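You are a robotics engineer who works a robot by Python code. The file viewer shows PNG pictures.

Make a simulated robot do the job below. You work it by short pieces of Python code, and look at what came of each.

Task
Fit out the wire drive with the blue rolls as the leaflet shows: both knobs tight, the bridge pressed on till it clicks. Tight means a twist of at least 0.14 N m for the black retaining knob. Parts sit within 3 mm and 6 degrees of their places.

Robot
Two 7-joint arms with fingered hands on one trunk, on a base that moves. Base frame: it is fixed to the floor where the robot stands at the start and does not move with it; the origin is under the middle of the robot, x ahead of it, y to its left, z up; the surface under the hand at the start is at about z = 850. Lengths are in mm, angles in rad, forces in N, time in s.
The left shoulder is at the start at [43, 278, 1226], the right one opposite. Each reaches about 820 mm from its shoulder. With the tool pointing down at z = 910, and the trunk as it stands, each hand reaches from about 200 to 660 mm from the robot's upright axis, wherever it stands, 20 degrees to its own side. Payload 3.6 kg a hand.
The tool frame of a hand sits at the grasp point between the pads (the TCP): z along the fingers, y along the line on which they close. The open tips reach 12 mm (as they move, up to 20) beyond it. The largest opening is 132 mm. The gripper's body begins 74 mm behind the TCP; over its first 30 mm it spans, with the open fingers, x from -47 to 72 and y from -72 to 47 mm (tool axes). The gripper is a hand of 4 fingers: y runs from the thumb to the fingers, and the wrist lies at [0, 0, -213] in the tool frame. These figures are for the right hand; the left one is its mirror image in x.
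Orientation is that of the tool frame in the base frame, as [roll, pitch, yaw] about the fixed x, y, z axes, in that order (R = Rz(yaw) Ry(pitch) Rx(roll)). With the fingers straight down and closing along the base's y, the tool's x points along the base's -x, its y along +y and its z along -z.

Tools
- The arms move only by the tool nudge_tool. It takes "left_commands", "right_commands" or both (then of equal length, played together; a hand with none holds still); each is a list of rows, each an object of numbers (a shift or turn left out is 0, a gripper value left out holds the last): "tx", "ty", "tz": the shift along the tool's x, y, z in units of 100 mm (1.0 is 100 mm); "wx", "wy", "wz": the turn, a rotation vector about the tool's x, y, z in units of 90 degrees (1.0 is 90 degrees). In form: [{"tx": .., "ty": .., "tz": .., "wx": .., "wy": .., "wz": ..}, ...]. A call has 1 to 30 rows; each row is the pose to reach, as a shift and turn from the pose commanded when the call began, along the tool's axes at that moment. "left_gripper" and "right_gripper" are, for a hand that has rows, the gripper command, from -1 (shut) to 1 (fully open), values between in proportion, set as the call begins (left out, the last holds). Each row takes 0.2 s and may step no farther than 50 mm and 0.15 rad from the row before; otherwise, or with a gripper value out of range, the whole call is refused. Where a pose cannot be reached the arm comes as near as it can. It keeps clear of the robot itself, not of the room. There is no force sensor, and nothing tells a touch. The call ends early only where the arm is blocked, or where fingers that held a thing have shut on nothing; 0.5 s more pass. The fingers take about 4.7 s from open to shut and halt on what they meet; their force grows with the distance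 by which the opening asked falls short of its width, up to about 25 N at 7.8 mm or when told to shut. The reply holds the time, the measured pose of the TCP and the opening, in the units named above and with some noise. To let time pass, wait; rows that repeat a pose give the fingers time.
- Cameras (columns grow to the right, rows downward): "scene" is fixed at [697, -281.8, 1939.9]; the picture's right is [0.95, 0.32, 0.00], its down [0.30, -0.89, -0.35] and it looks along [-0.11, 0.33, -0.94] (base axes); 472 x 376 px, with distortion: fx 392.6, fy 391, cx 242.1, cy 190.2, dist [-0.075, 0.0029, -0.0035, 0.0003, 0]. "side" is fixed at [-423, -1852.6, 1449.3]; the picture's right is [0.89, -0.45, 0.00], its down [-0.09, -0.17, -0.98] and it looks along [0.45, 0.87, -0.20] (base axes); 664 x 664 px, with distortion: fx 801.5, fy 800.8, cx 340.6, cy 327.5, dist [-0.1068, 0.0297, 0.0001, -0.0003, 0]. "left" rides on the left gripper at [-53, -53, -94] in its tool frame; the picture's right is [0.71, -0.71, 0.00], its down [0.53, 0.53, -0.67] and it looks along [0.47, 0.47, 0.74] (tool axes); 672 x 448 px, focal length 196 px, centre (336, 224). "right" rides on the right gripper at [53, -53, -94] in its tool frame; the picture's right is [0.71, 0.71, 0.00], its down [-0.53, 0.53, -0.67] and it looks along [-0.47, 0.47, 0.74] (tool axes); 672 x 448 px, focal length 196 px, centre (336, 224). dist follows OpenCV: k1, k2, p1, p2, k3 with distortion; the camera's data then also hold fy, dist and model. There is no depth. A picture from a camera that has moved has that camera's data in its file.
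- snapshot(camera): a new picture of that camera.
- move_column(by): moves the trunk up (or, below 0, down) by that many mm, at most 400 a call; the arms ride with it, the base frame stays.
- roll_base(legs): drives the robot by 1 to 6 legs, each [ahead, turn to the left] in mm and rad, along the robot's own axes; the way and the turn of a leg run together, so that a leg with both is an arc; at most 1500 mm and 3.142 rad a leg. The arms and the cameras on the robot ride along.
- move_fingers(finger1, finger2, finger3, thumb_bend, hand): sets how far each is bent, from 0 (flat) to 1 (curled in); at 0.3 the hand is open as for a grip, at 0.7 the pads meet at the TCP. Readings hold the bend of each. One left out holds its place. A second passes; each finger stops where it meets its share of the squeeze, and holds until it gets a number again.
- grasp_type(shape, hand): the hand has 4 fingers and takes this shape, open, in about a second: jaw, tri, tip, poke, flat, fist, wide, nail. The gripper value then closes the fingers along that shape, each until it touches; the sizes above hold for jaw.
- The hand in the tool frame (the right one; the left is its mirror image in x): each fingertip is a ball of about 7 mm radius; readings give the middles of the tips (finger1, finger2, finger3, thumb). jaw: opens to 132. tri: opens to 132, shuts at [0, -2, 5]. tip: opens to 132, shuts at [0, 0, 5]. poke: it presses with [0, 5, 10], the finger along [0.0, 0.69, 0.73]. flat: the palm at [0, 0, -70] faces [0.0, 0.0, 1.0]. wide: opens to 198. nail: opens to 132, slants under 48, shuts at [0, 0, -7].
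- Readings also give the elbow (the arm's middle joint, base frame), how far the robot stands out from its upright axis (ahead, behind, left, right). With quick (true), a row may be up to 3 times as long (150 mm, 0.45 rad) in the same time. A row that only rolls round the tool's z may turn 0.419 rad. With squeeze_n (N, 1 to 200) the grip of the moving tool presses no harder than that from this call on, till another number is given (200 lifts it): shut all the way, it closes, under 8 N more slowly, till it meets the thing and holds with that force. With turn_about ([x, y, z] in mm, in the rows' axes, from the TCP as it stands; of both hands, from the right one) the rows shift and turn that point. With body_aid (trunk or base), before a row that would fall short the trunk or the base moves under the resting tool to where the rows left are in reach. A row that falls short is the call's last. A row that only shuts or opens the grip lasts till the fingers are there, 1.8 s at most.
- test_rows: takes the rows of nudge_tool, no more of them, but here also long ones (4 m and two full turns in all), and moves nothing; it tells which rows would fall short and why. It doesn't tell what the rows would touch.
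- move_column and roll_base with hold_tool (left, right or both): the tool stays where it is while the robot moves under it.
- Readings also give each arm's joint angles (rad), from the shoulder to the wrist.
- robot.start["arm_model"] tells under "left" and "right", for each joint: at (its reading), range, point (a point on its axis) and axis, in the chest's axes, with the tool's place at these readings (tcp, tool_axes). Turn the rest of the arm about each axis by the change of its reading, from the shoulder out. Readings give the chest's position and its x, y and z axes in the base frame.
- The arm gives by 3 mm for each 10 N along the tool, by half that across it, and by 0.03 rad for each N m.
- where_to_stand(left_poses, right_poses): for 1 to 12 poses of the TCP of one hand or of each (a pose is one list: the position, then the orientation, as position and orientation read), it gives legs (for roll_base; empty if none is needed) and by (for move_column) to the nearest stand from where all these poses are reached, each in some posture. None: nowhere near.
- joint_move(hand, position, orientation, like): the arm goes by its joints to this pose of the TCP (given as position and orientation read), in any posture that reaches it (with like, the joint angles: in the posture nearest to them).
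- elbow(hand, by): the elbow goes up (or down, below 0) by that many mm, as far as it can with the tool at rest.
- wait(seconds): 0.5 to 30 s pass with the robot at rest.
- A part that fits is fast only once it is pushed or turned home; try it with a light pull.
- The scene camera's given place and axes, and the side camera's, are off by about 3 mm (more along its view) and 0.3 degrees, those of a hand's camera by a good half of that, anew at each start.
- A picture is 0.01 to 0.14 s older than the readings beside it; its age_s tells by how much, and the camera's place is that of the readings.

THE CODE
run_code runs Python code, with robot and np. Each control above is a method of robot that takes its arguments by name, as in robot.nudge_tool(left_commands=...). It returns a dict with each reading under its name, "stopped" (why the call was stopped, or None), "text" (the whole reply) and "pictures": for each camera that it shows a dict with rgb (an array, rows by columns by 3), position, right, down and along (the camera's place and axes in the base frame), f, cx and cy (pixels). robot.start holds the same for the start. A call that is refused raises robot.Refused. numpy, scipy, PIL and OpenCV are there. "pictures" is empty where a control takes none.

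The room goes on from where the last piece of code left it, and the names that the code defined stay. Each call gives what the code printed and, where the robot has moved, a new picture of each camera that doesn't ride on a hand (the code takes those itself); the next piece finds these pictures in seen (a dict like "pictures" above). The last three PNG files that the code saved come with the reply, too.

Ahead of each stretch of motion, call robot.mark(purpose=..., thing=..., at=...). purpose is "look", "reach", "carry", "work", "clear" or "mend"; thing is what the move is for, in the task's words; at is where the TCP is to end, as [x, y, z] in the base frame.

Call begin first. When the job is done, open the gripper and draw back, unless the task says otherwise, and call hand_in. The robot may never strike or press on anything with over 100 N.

Request:
begin()

```text
The code runs in /workdir/runs/start0.
time_s: 0.0
left_position: [512.6, 283.2, 1114.2]
left_orientation: [3.14, -0.002, 3.142]
left_width: 131.9
left_shape: jaw
left_bend: [0.3, 0.3, 0.3, 0.3]
left_fingertips: [[-73.3, -0.5, 4.8], [-0.1, 72.8, 5.6], [72.7, -0.3, 5.0], [0.7, -73.3, 5.0]]
left_joint angles: [1.414, 1.007, -0.981, 1.494, -1.52, 1.827, -0.778]
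left_elbow: [295.9, 460.9, 1251.9]
right_position: [446.1, -109.7, 1187.4]
right_orientation: [-3.141, 0.0, -3.141]
right_width: 131.8
right_shape: jaw
right_bend: [0.3, 0.3, 0.3, 0.3]
right_fingertips: [[72.3, -0.3, 5.5], [1.5, 72.1, 5.0], [-72.1, -0.2, 5.1], [-0.7, -73.1, 4.4]]
right_joint angles: [1.597, 0.648, -0.85, 1.56, 1.689, -2.011, -0.284]
right_elbow: [344.8, -348.7, 1274.8]
trunk travel left (down, up): [-486.0, 189.0]
robot x, y, heading: [-0.3, -1.4, 0.003]
stands out: [593.0, 250.0, 532.0, 422.0]
chest position: [4.2, 1.1, 1208.5]
chest axes: [[0.9999, 0.0, -0.0135], [0.0, 1.0, 0.0], [0.0135, 0.0, 0.9999]]
at 0 s; pictures: scene, side
```

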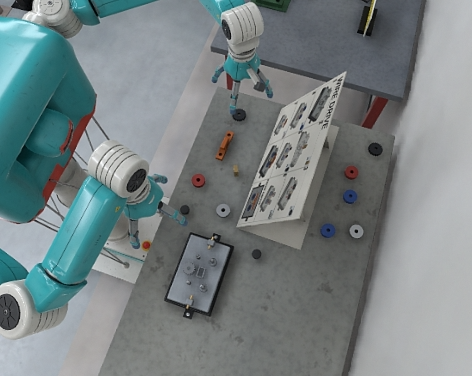

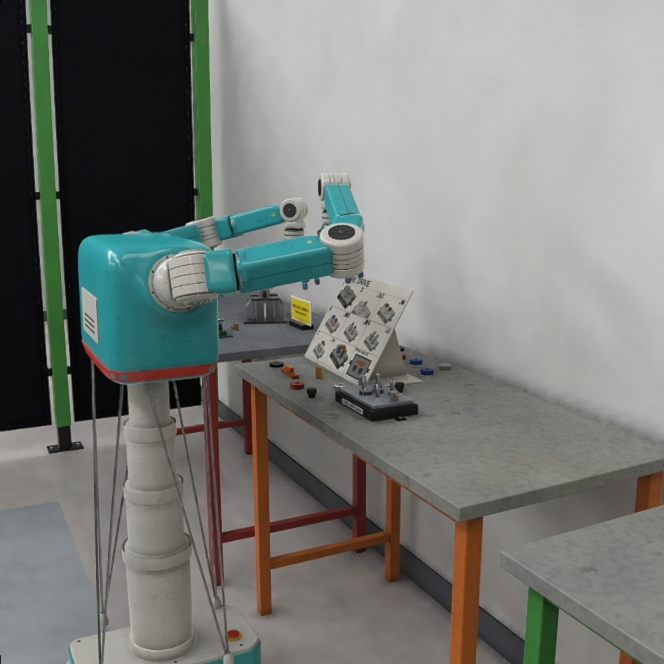

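```python
from PIL import Image
import cv2, json
print(robot.start.keys())
print(robot.start['arm_model'])
P={}
for c in ['scene','side','left','right']:
    r=robot.snapshot(camera=c)
    P[c]=r['pictures'][c]
    print(c,{k:v for k,v in P[c].items() if k!='rgb'})
def save(p,name,scale=2,box=None):
    im=Image.fromarray(p['rgb'] if isinstance(p,dict) else p)
    if box: im=im.crop(box)
    im=im.resize((int(im.width*scale),int(im.height*scale)),Image.LANCZOS)
    im.save(name)
save(P['scene'],'scene.png',3)
save(P['left'],'left.png',2)
save(P['right'],'right.png',2)
```

```text
dict_keys(['stopped', 'text', 'time_s', 'left_position', 'left_orientation', 'left_width', 'left_shape', 'left_bend', 'left_fingertips', 'left_joint angles', 'left_elbow', 'right_position', 'right_orientation', 'right_width', 'right_shape', 'right_bend', 'right_fingertips', 'right_joint angles', 'right_elbow', 'trunk travel left (down, up)', 'robot x, y, heading', 'stands out', 'chest position', 'chest axes', 'pictures', 'arm_model'])
{'left': {'at': [1.41354, 1.00688, -0.98105, 1.4933, -1.51983, 1.82753, -0.77911], 'range': [[-1.15192, 2.96706], [-0.40143, 2.56563], [-2.56563, 2.56563], [0.03491, 2.51327], [-2.86234, 2.86234], [-2.00713, 2.00713], [-3.00197, 3.00197]], 'point': [[18.7, 214.6, 1.5], [38.6, 277.6, 17.7], [108.9, 338.9, 25.1], [290.9, 460.5, 49.9], [373.7, 417.9, 75.8], [506.1, 283.1, 127.4], [506.9, 283.1, 72.4]], 'axis': [[0.0003, -0.9553, -0.2955], [0.1557, -0.2919, 0.9437], [-0.7509, -0.6557, -0.0789], [0.2275, -0.1447, -0.963], [-0.6763, 0.6881, -0.2631], [0.7113, 0.7028, 0.0096], [-0.0135, 0.0, 0.9999]], 'slides': [False, False, False, False, False, False, False], 'tcp': [509.0, 283.1, -85.5], 'tool_axes': [[-0.9999, -0.0001, -0.0135], [-0.0001, 1.0, 0.0], [0.0135, 0.0, -0.9999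]]}, 'right': {'at': [1.59628, 0.64752, -0.84998, 1.56015, 1.68948, -2.01079, -0.28501], 'range': [[-1.15192, 2.96706], [-0.40143, 2.56563], [-2.56563, 2.56563], [0.03491, 2.51327], [-2.86234, 2.86234], [-2.00713, 2.00713], [-3.00197, 3.00197]], 'point': [[18.7, -214.6, 1.5], [38.8, -276.5, 21.2], [126.8, -306.3, 32.9], [339.0, -350.4, 72.6], [389.2, -280.0, 115.6], [437.9, -110.0, 199.7], [438.7, -110.0, 144.7]], 'axis': [[-0.0003, -0.9553, 0.2955], [0.0265, -0.2954, -0.955], [0.9398, -0.3183, 0.1246], [-0.2449, -0.3727, 0.8951], [0.2486, 0.8682, 0.4295], [0.9595, -0.2812, 0.0131], [0.0137, 0.0002, -0.9999]], 'slides': [False, False, False, False, False, False, False], 'tcp': [440.8, -109.9, -13.1], 'tool_axes': [[-0.9999, 0.0001, -0.0137], [0.0001, 1.0, 0.0002], [0.0137, 0.0002, -0.9999]]}}
scene {'position': array([ 697. , -281.8, 1939.9]), 'right': array([0.9488, 0.3158, 0.    ]), 'down': array([ 0.2958, -0.8886, -0.3506]), 'along': array([-0.1107,  0.3326, -0.9365]), 'f': 392.6, 'cx': 242.1, 'cy': 190.2, 'fy': 391.0, 'dist': array([-0.075 ,  0.0029, -0.0035,  0.0003,  0.    ]), 'model': 'radial', 'age_s': 0.025}
side {'position': array([ -423. , -1852.6,  1449.3]), 'right': array([ 0.8911, -0.4537,  0.    ]), 'down': array([-0.0885, -0.1738, -0.9808]), 'along': array([ 0.445 ,  0.874 , -0.1951]), 'f': 801.5, 'cx': 340.6, 'cy': 327.5, 'fy': 800.8, 'dist': array([-1.068e-01,  2.970e-02,  1.000e-04, -3.000e-04,  0.000e+00]), 'model': 'radial', 'age_s': 0.04}
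left {'position': array([ 565.3,  229.9, 1207.5]), 'right': array([-7.076e-01, -7.066e-01,  5.000e-04]), 'down': array([-0.5249,  0.5261,  0.6691]), 'along': array([-0.4731,  0.4732, -0.7432]), 'f': 195.7, 'cx': 336.0, 'cy': 224.0, 'age_s': 0.04}
right {'position': array([ 391.5, -163.5, 1283. ]), 'right': array([-7.077e-01,  7.065e-01,  7.000e-04]), 'down': array([0.5255, 0.5259, 0.6688]), 'along': array([ 0.4721,  0.4737, -0.7434]), 'f': 195.7, 'cx': 336.0, 'cy': 224.0, 'age_s': 0.026}
at 0 s; pictures: scene.png, left.png, right.png
```

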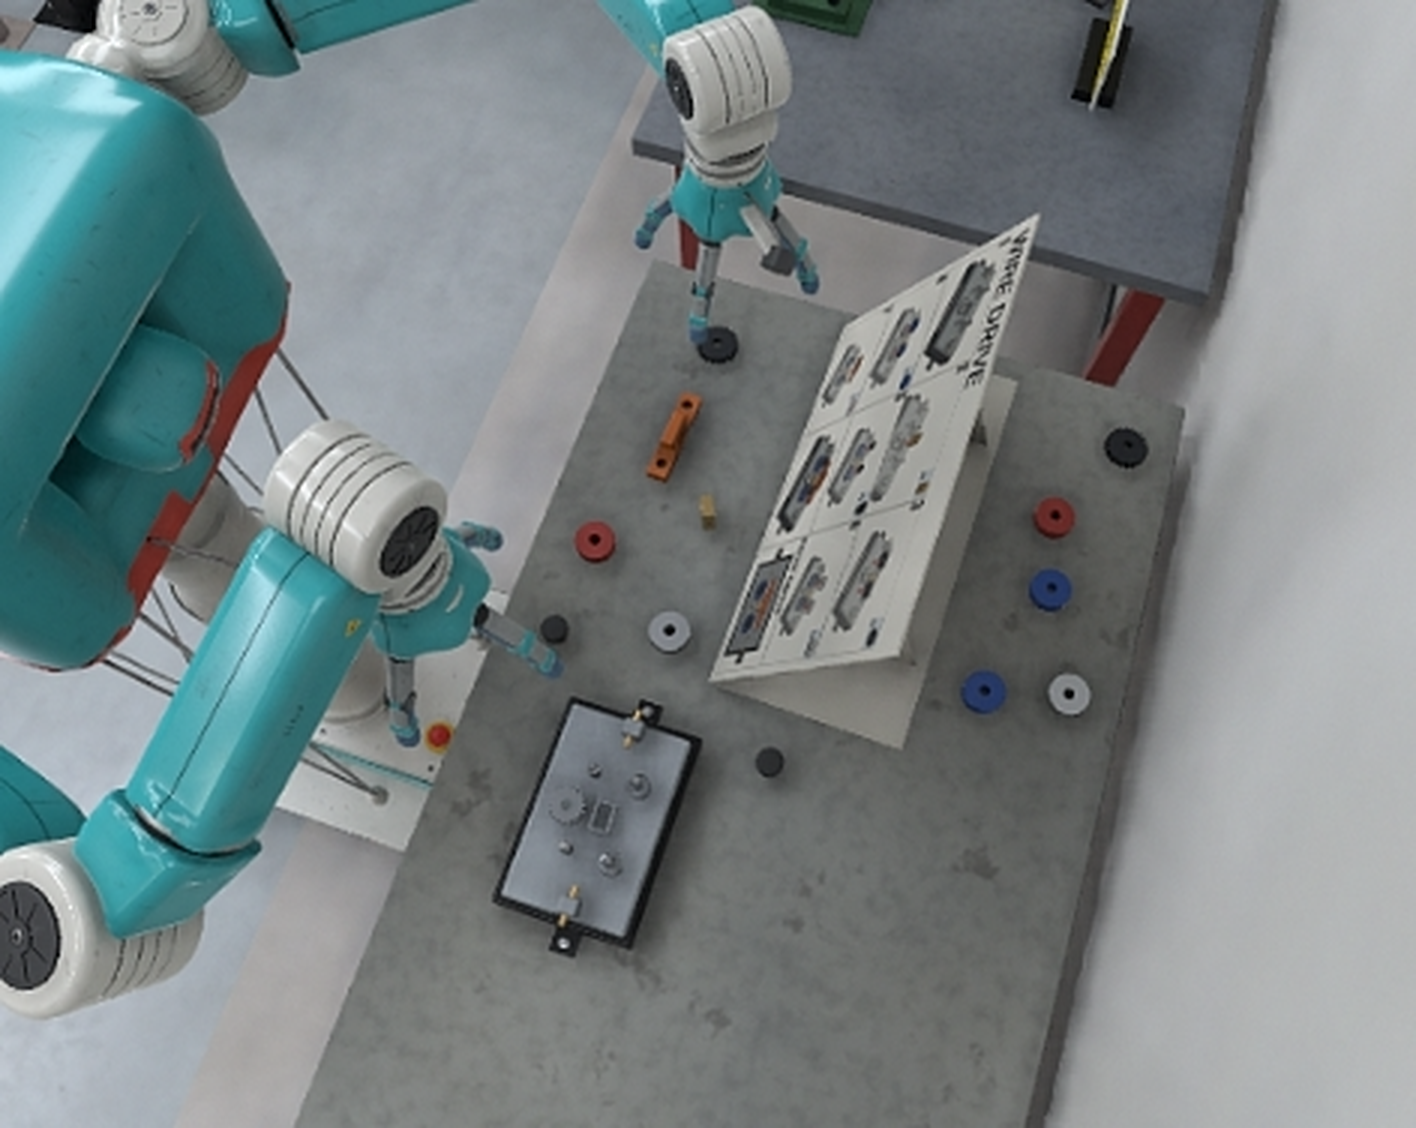

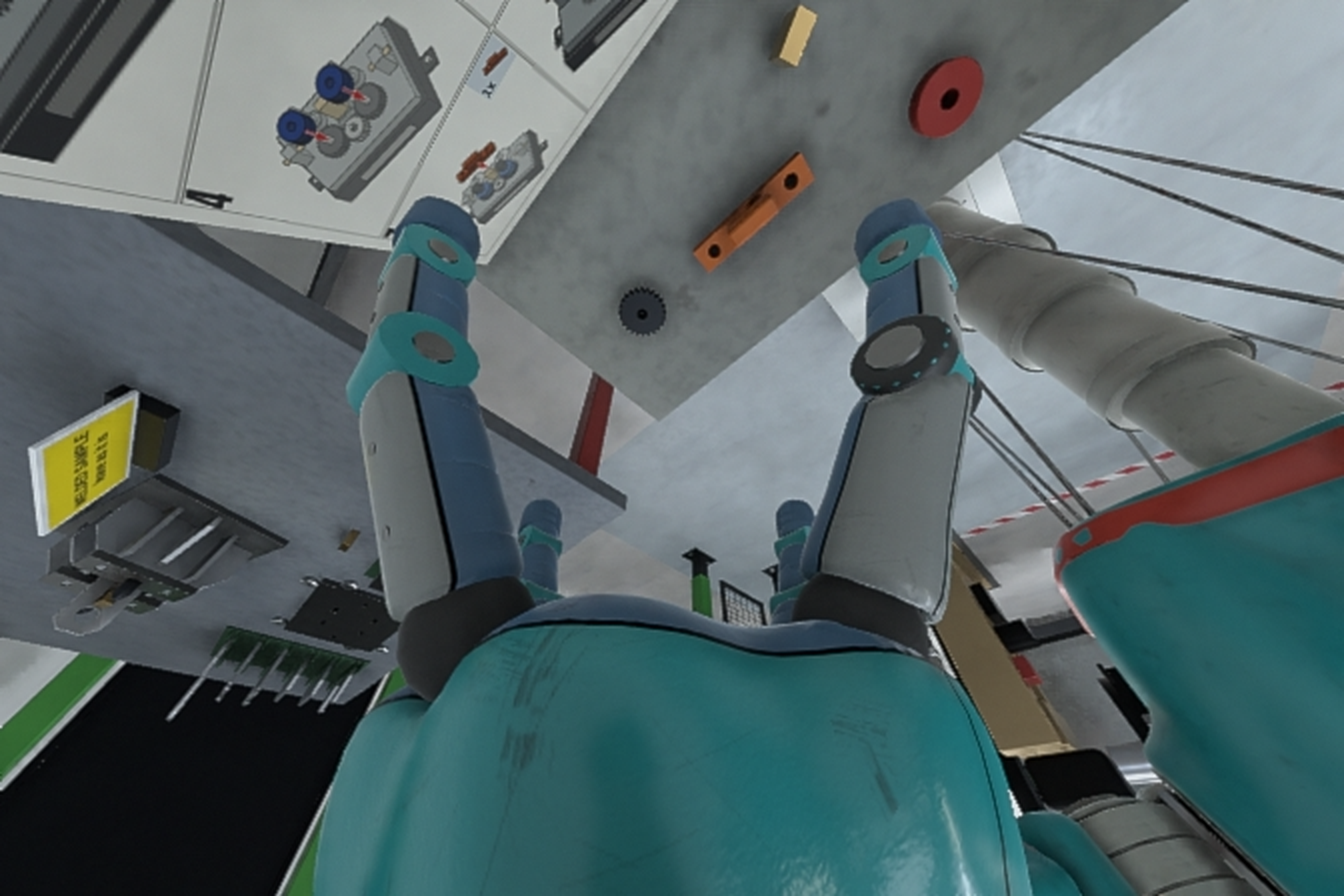

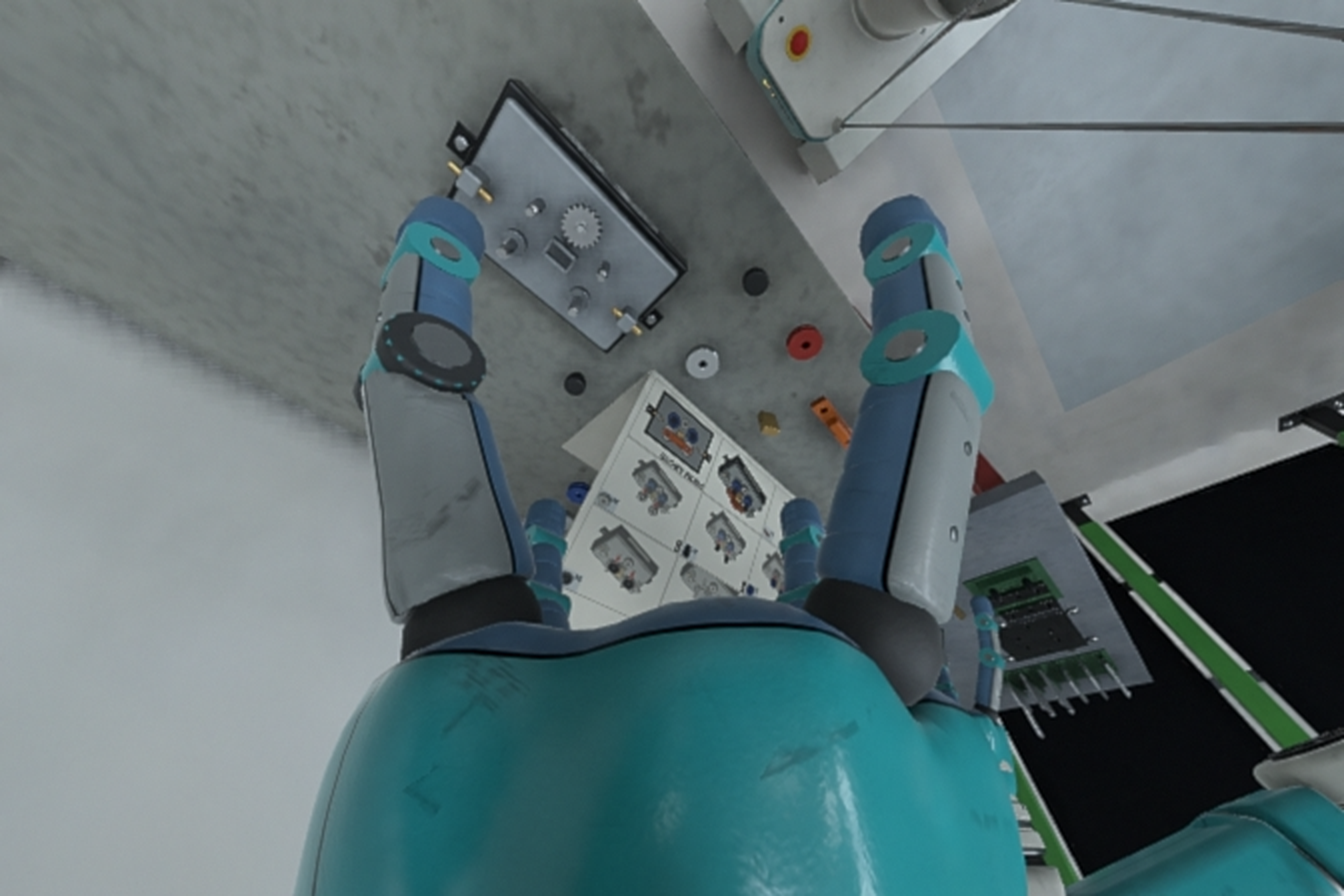

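```python
from scipy.spatial.transform import Rotation as Rot
def avg(c,n=8):
    ps=[robot.snapshot(camera=c)['pictures'][c] for i in range(n)]
    p=dict(ps[-1]); p['rgb']=np.mean([q['rgb'].astype(float) for q in ps],0).round().astype(np.uint8)
    for k in ['position','right','down','along']:
        p[k]=np.mean([q[k] for q in ps],0)
    return p
def K(p):
    return np.array([[p['f'],0,p['cx']],[0,p.get('fy',p['f']),p['cy']],[0,0,1]],float)
def ray(p,u,v):
    d=p.get('dist',np.zeros(5))
    xy=cv2.undistortPoints(np.array([[[u,v]]],float),K(p),np.array(d,float)).ravel()
    r=xy[0]*p['right']+xy[1]*p['down']+p['along']
    return np.array(p['position'],float), r/np.linalg.norm(r)
def onz(p,u,v,z):
    o,r=ray(p,u,v); return o+r*(z-o[2])/r[2]
def proj(p,X):
    X=np.atleast_2d(np.array(X,float))
    R=np.array([p['right'],p['down'],p['along']])
    c=(X-p['position'])@R.T
    x=c[:,0]/c[:,2]; y=c[:,1]/c[:,2]
    k1,k2,p1,p2,k3=p.get('dist',np.zeros(5))
    r2=x*x+y*y; s=1+k1*r2+k2*r2*r2+k3*r2**3
    xd=x*s+2*p1*x*y+p2*(r2+2*x*x); yd=y*s+p1*(r2+2*y*y)+2*p2*x*y
    return np.c_[p['f']*xd+p['cx'],p.get('fy',p['f'])*yd+p['cy']]
def tri(obs):
    A=np.zeros((3,3));b=np.zeros(3)
    for p,u,v in obs:
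        o,r=ray(p,u,v); M=np.eye(3)-np.outer(r,r); A+=M;b+=M@o
    X=np.linalg.solve(A,b)
    return X,[np.round(proj(p,X)[0]-[u,v],1) for p,u,v in obs]
A0={c:avg(c,12) for c in ['scene','side','left','right']}
save(A0['side'],'a.png',6,(250,260,470,440))
save(A0['scene'],'b.png',6,(220,60,400,270))
save(A0['right'],'c.png',6,(200,20,440,320))
```

```text
at 0 s; pictures: a.png, b.png, c.png
```

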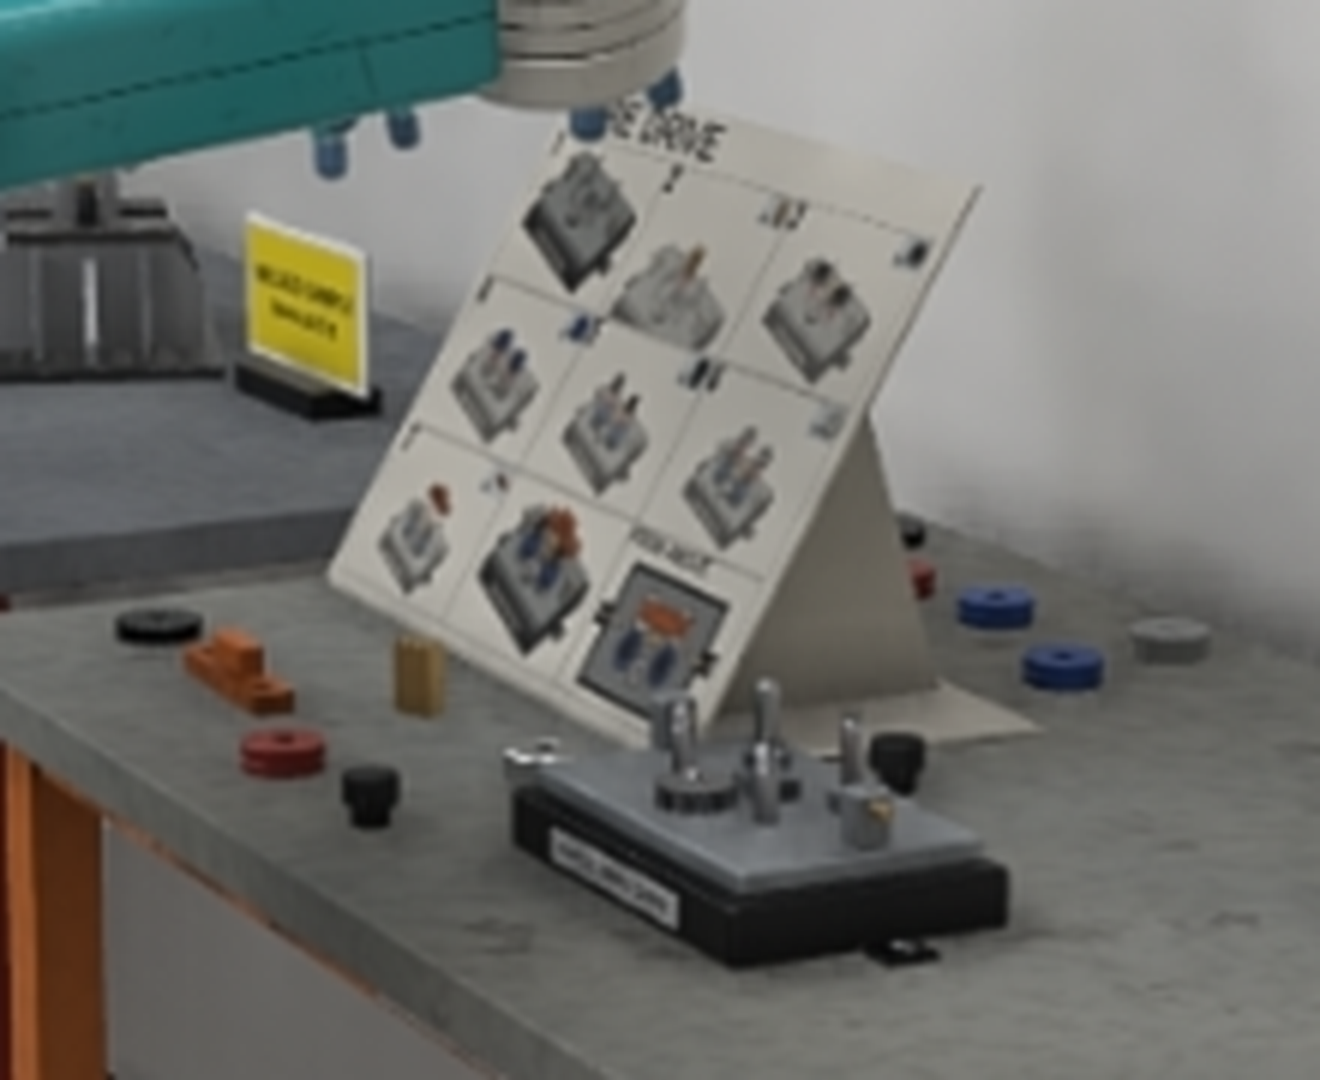

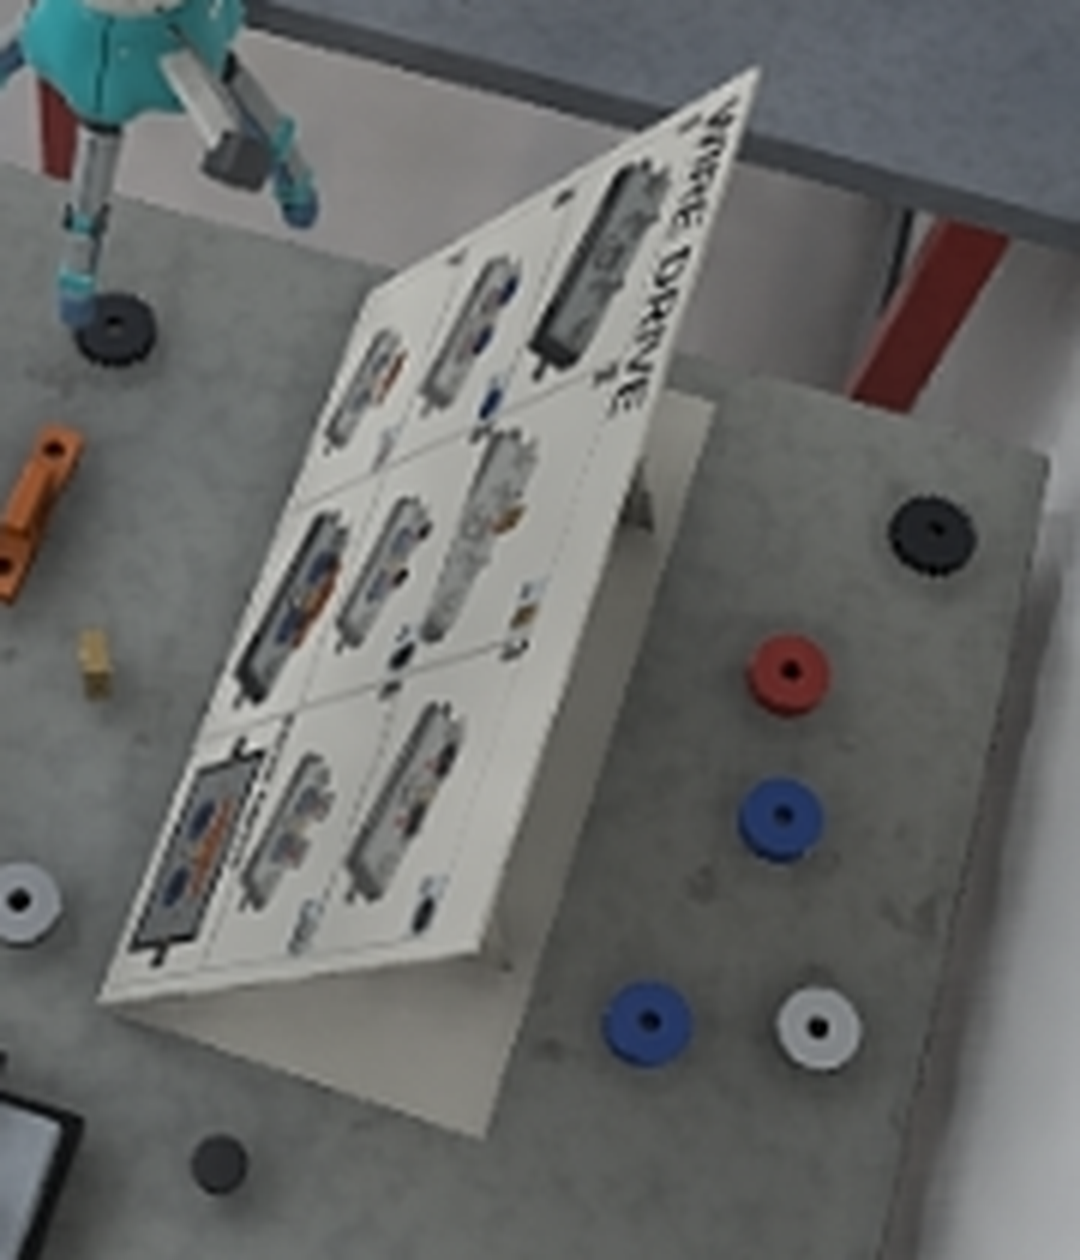

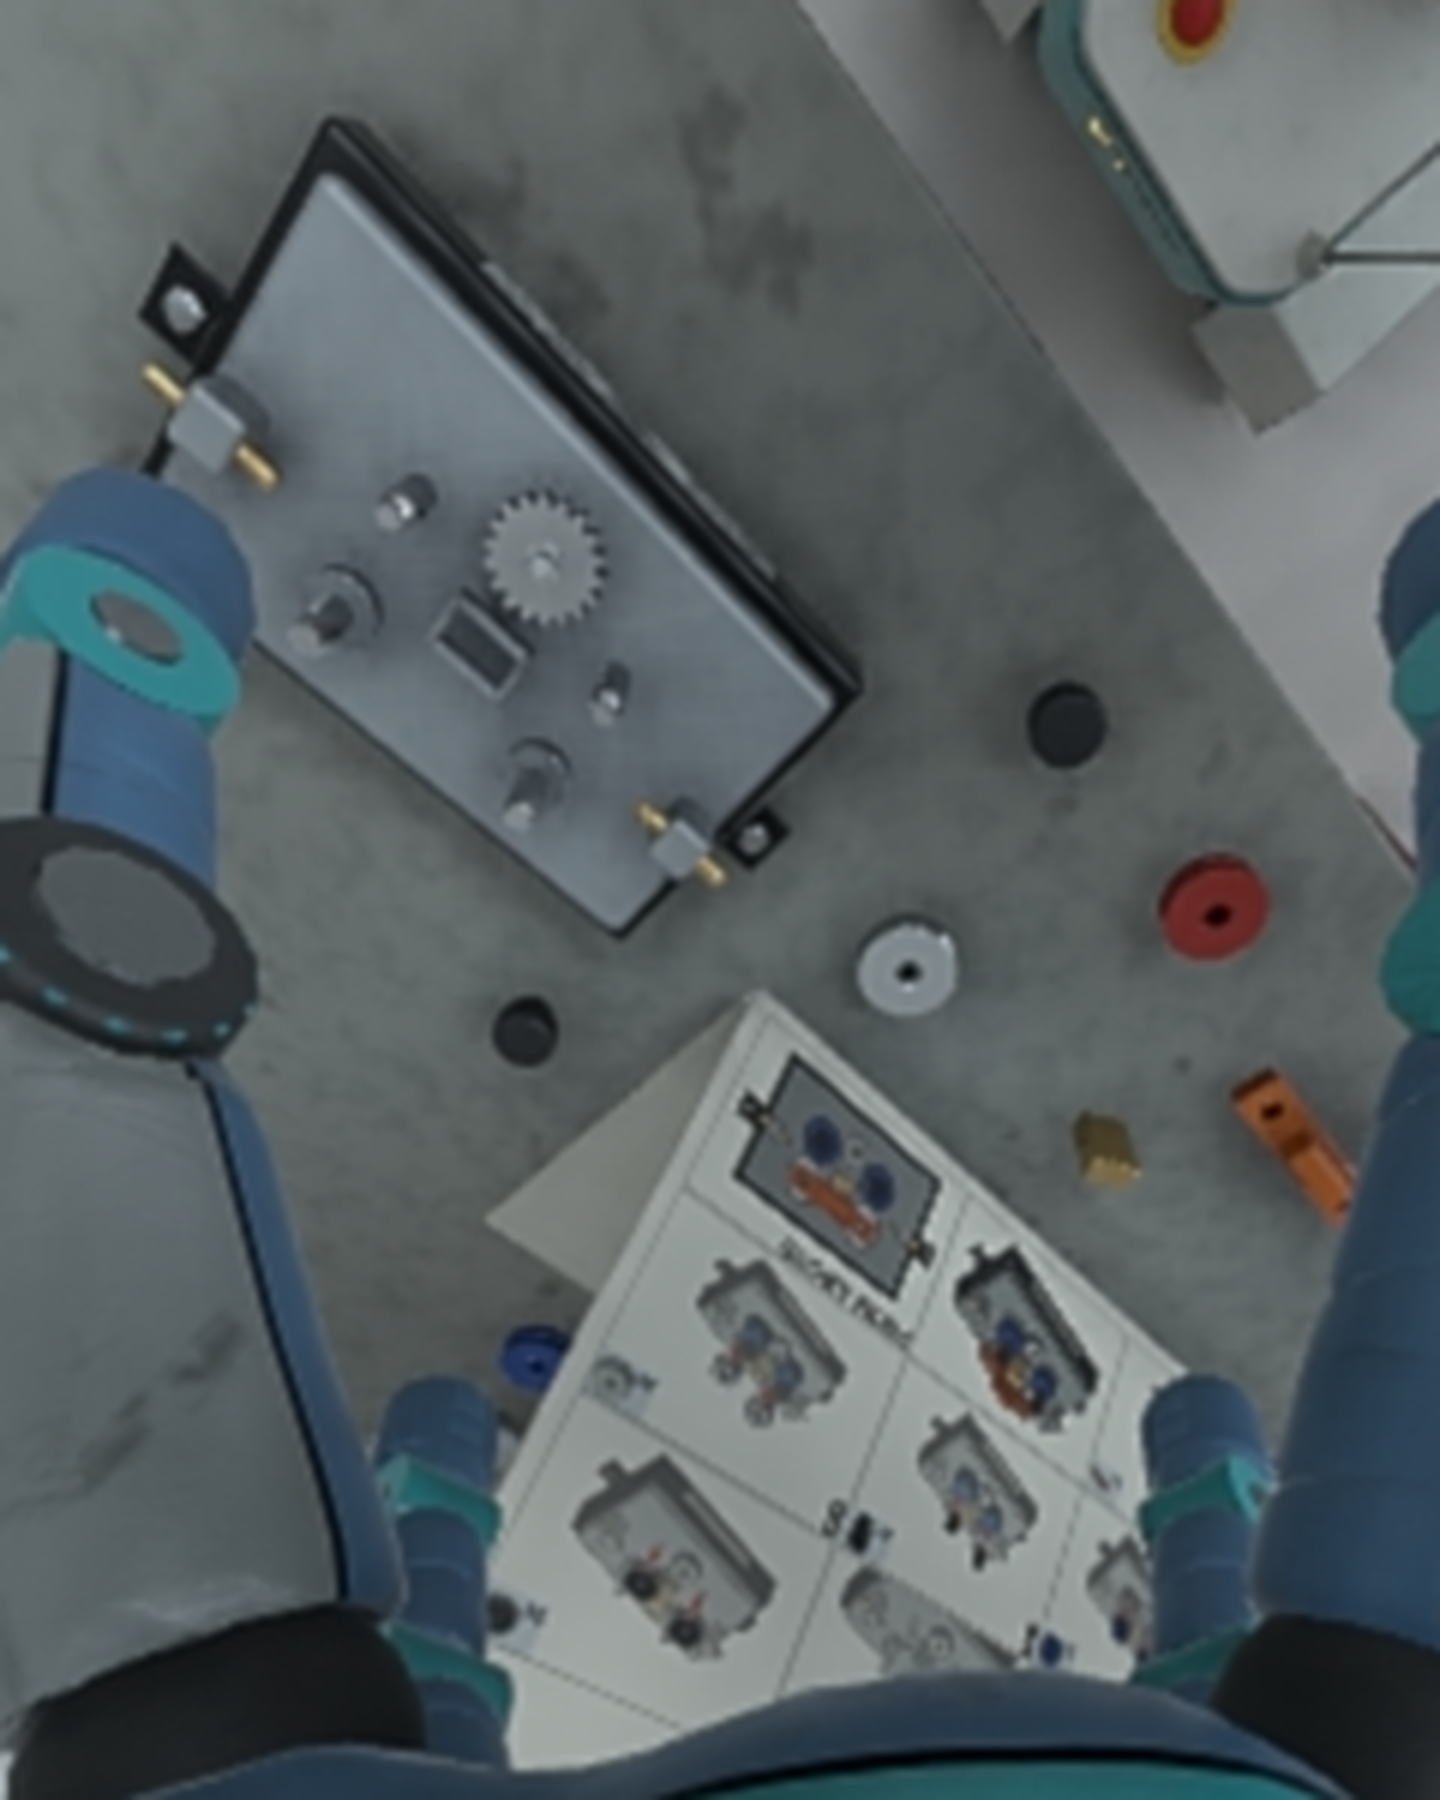

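```python
def grid(p,name,box,scale=8,step=10,pts=None):
    im=Image.fromarray(p['rgb']).crop(box)
    im=np.array(im.resize((im.width*scale,im.height*scale),Image.BICUBIC))
    for u in range((box[0]+step-1)//step*step,box[2],step):
        x=int((u-box[0]+0.5)*scale); cv2.line(im,(x,0),(x,8),(255,255,0),1); cv2.putText(im,str(u),(x-12,20),0,0.4,(255,255,0),1)
    for v in range((box[1]+step-1)//step*step,box[3],step):
        y=int((v-box[1]+0.5)*scale); cv2.line(im,(0,y),(8,y),(255,255,0),1); cv2.putText(im,str(v),(10,y+4),0,0.4,(255,255,0),1)
    if pts is not None:
        for u,v in proj(p,pts):
            cv2.circle(im,(int(round((u-box[0]+0.5)*scale-0.5)),int(round((v-box[1]+0.5)*scale-0.5))),1,(0,255,0),-1)
    Image.fromarray(im).save(name)
def px(box,scale,x,y): return (box[0]+(x+0.5)/scale-0.5, box[1]+(y+0.5)/scale-0.5)
S=lambda x,y:(A0['scene'],)+px((0,0),3,x,y)
Sb=lambda x,y:(A0['scene'],)+px((220,60),6,x,y)
D=lambda x,y:(A0['side'],)+px((250,260),6,x,y)
Rr=lambda x,y:(A0['right'],)+px((200,20),6,x,y)
L=lambda x,y:(A0['left'],)+px((0,0),2,x,y)
np.set_printoptions(precision=2,suppress=True,linewidth=150)
for n,o in {
 'red1':[S(595,540),D(283,738),Rr(1216,914),L(950,98)],
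 'gear1':[Sb(115,325),D(158,617),L(642,314)],
 'knob1':[S(554,628),D(371,774),Rr(1067,729)],
 'knob2':[Sb(219,1163),D(897,742),Rr(523,1036)],
 'grey1':[Sb(19,901),D(541,746),Rr(907,971)],
 'grey2':[Sb(819,1026),D(1171,628)],
 'blue1':[Sb(650,1020),D(1063,655)],
 'blue2':[Sb(783,815),D(996,596)],
 'brass':[Sb(94,650),D(419,642),Rr(1112,1170),L(797,36)],
 'pinion':[S(566,804),D(697,783),Rr(543,566)],
 'lf_bl':[Sb(368,297),D(328,578),L(478,264)],
 'lf_br':[Sb(98,1000),Rr(760,990)],
 'lf_tr':[Sb(478,950),D(982,188)],
 'pinFR':[Rr(397,511),D(763,748)],
 'pinFL':[Rr(606,708),D(682,700)],
 'pinBR':[Rr(308,637),D(851,715)],
 'pinBL':[Rr(519,812),D(766,682)],
 }.items():
    print(n,*tri(o))
print('gear2',onz(*Sb(935,529),858),'red2',onz(*Sb(791,669),862))
print('lf_tl',onz(*Sb(757,68),1140))
print('foot',onz(*Sb(484,1138),851),onz(*Sb(716,402),851))
print('table',onz(*S(655,262),850),onz(*S(1184,408),850),onz(*S(298,1127),850),onz(*S(1025,1127),850))
grid(A0['scene'],'a.png',(155,225,245,325),12)
grid(A0['side'],'b.png',(325,360,425,430),14)
grid(A0['left'],'c.png',(290,0,500,190),6)
```

```text
red1 [435.07  96.81 866.35] [array([ 0.5, -2.1]), array([0.2, 2. ]), array([-0.3,  0.8]), array([ 5.6, -3.2])]
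gear1 [479.12 347.61 867.09] [array([ 0.8, -1.7]), array([0.8, 0.8]), array([ 2.7, -0.3])]
knob1 [431.64  -8.74 880.9 ] [array([-0.5, -1.2]), array([0.6, 0.3]), array([-1.1, -0.4])]
knob2 [663.49 -65.63 878.96] [array([-0.6, -1.3]), array([-0. ,  0.9]), array([-1.7,  0.5])]
grey1 [533.67  26.13 871.95] [array([-0.9, -1.3]), array([0.9, 0.5]), array([-0.8,  0.1])]
grey2 [913.41  82.67 873.11] [array([-0.1, -0.1]), array([0.2, 0.1])]
blue1 [836.18  61.23 872.87] [array([-0.3, -0.3]), array([0.4, 0.1])]
blue2 [872.77 181.02 872.94] [array([-0.2, -0.2]), array([0.3, 0.1])]
brass [531.7  157.2  887.94] [array([ 0.6, -1.6]), array([-0.2,  1.7]), array([-0.3,  1. ]), array([ 4.8, -3.2])]
pinion [ 508.13 -162.9   905.44] [array([ 0.1, -1.6]), array([0.2, 0.5]), array([-2.1, -1.1])]
lf_bl [601.69 410.4  863.13] [array([ 1.4, -1.9]), array([0.6, 0.1]), array([ 4.6, -1.1])]
lf_br [586.48  -4.82 857.07] [array([ 0.1, -0.9]), array([-0.8, -0.6])]
lf_tr [ 737.87  -12.36 1120.26] [array([-0.2, -0.3]), array([0.3, 0.1])]
pinFR [ 518.66 -195.25  927.47] [array([-1. ,  0.5]), array([-0.7,  0.3])]
pinFL [ 518.15 -125.89  931.65] [array([-1.1,  0.6]), array([-0.8,  0.3])]
pinBR [ 559.64 -195.74  936.21] [array([-1.3,  0.7]), array([-0.8,  0.5])]
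pinBL [ 559.47 -125.74  934.53] [array([-0.9,  0.5]), array([-0.6,  0.3])]
gear2 [916.22 365.8  858.  ] red2 [861.7  262.74 862.  ]
lf_tl [ 746.52  384.36 1140.  ]
foot [779.9  -12.64 851.  ] [791.38 406.71 851.  ]
table [377.32 426.51 850.  ] [967.19 432.34 850.  ] [ 379.45 -500.26  850.  ] [ 972.09 -299.87  850.  ]
at 0 s; pictures: a.png, b.png, c.png
```

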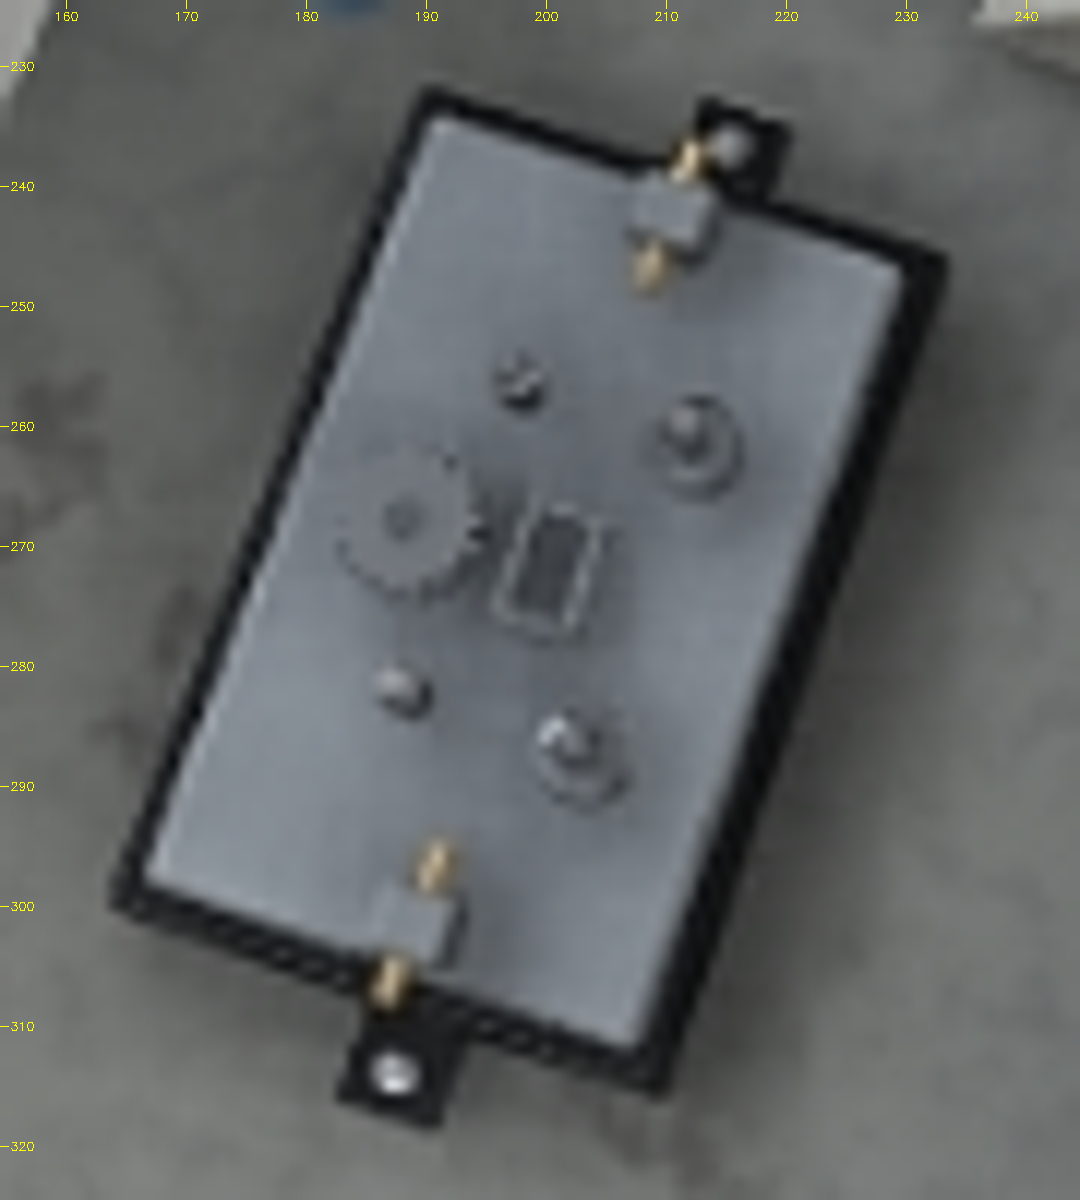

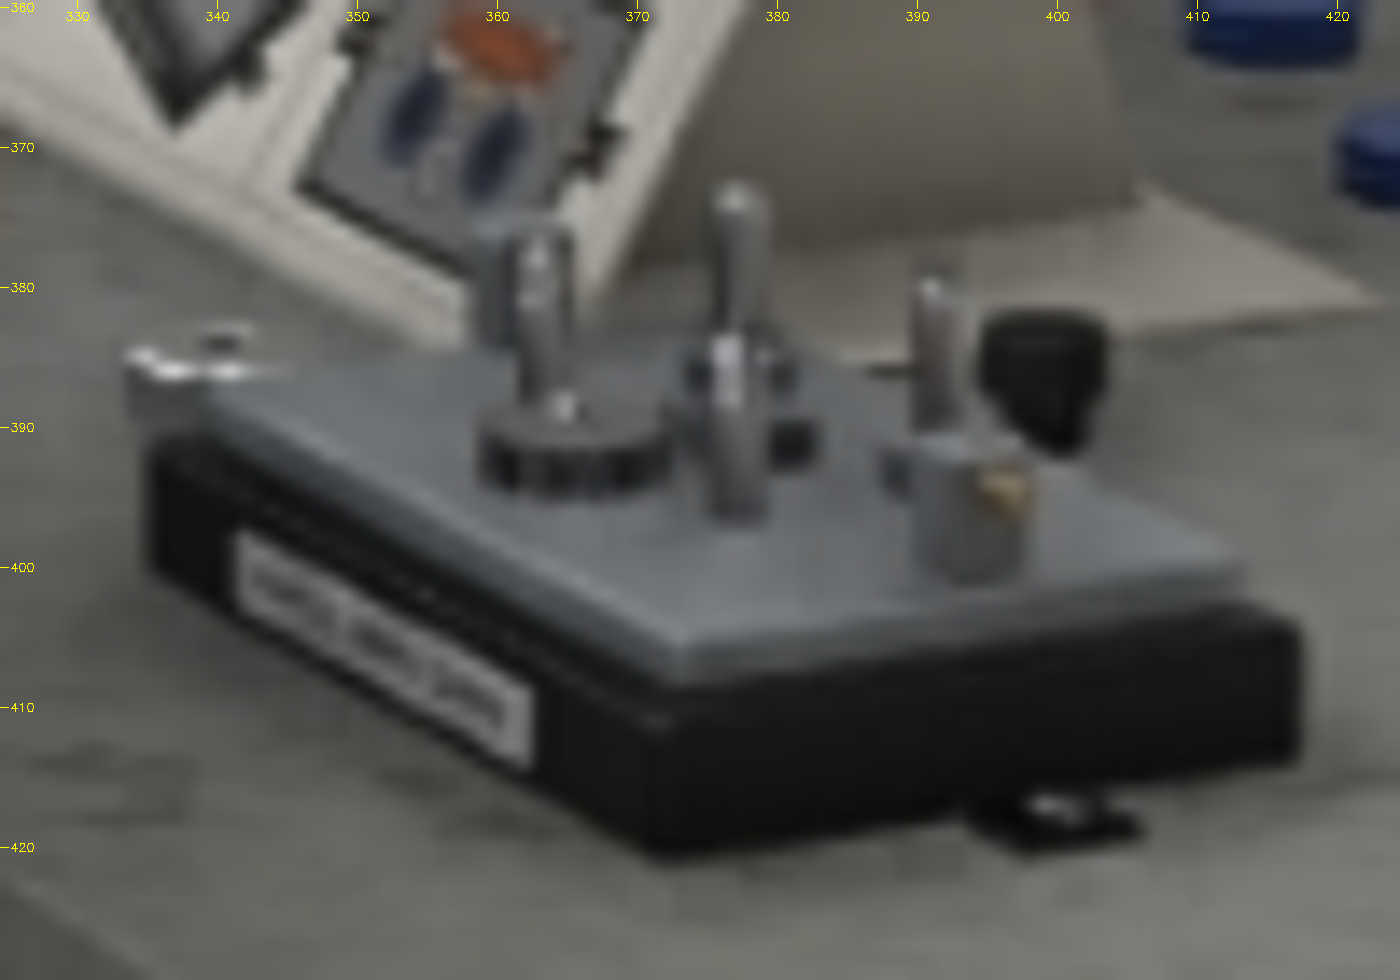

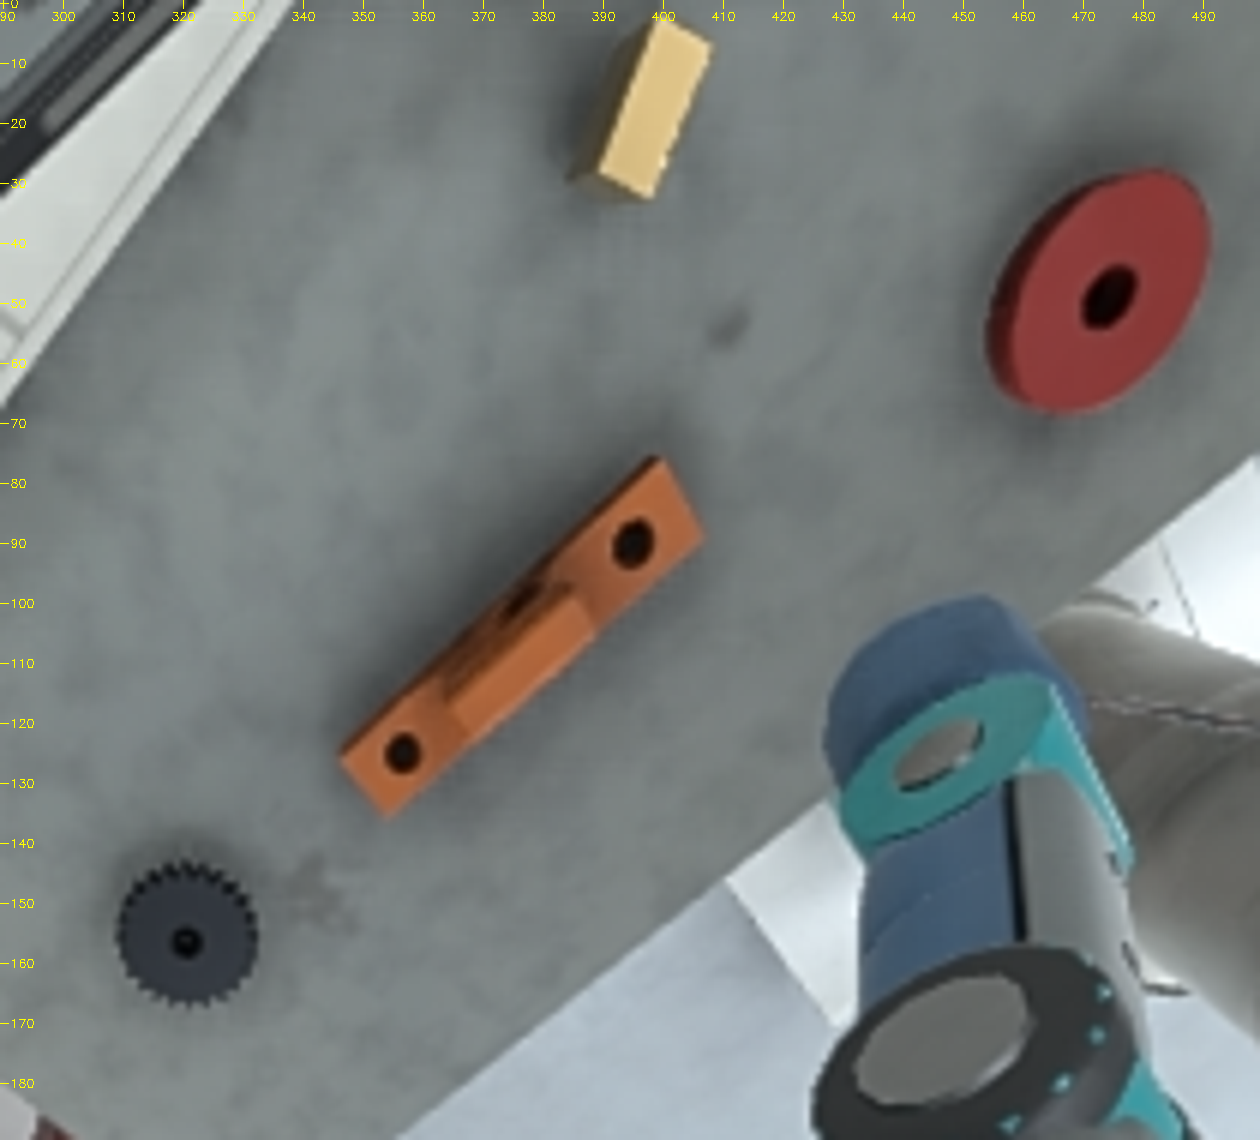

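```python
AM={h:{k:np.array(v) for k,v in robot.start['arm_model'][h].items()} for h in ['left','right']}
def rotv(a,t):
    a=a/np.linalg.norm(a); Kx=np.array([[0,-a[2],a[1]],[a[2],0,-a[0]],[-a[1],a[0],0]])
    return np.eye(3)+np.sin(t)*Kx+(1-np.cos(t))*Kx@Kx
def fk(h,q,Cp,CR):
    m=AM[h]; R=CR.copy(); t=np.array(Cp,float).copy(); pts=[];axs=[]
    for i in range(7):
        pts.append(R@m['point'][i]+t); axs.append(R@m['axis'][i])
        Ri=rotv(m['axis'][i],q[i]-m['at'][i])
        t=t+R@(m['point'][i]-Ri@m['point'][i]); R=R@Ri
    return R@m['tcp']+t, R@m['tool_axes'].T, np.array(pts), np.array(axs)
st=robot.start
def chest(r): return np.array(r['chest position']), np.array(r['chest axes']).T
for h in ['left','right']:
    o=fk(h,st[h+'_joint angles'],*chest(st)); print(o[0],st[h+'_position']); print(o[1]); print(o[2])
grid(A0['side'],'a.png',(50,150,400,664),3,20)
grid(A0['scene'],'b.png',(0,0,290,350),4,20)
print(robot.where_to_stand(left_poses=[[916,366,865,3.14,0,3.14],[836,61,865,3.14,0,3.14],[520,-195,930,3.14,0,3.14]])['text'])
print(robot.where_to_stand(right_poses=[[916,366,865,3.14,0,3.14],[836,61,865,3.14,0,3.14],[520,-195,930,3.14,0,3.14]])['text'])
```

```text
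[ 512.05  284.   1116.38] [512.6, 283.2, 1114.2]
[[-1. -0.  0.]
 [-0.  1. -0.]
 [-0. -0. -1.]]
[[  22.92  215.7  1209.75]
 [  43.04  278.7  1225.69]
 [ 113.43  340.   1232.17]
 [ 295.74  461.59 1254.6 ]
 [ 378.83  418.93 1279.43]
 [ 511.79  284.03 1329.3 ]
 [ 511.91  284.02 1274.29]]
[ 444.96 -108.98 1189.8 ] [446.1, -109.7, 1187.4]
[[-1.  0.  0.]
 [ 0.  1. -0.]
 [-0. -0. -1.]]
[[  22.92 -213.5  1209.75]
 [  43.28 -275.4  1229.19]
 [ 131.42 -305.22 1239.77]
 [ 344.09 -349.37 1276.78]
 [ 394.86 -278.99 1319.14]
 [ 444.69 -109.01 1402.61]
 [ 444.81 -109.03 1347.61]]
legs: [[300.0, 0.0], [0.0, -0.524]]
by: -100.0
legs: [[0.0, 0.321], [237.2, 0.0], [0.0, 1.25]]
by: -100.0
at 0 s; pictures: scene, side, a.png, b.png
```

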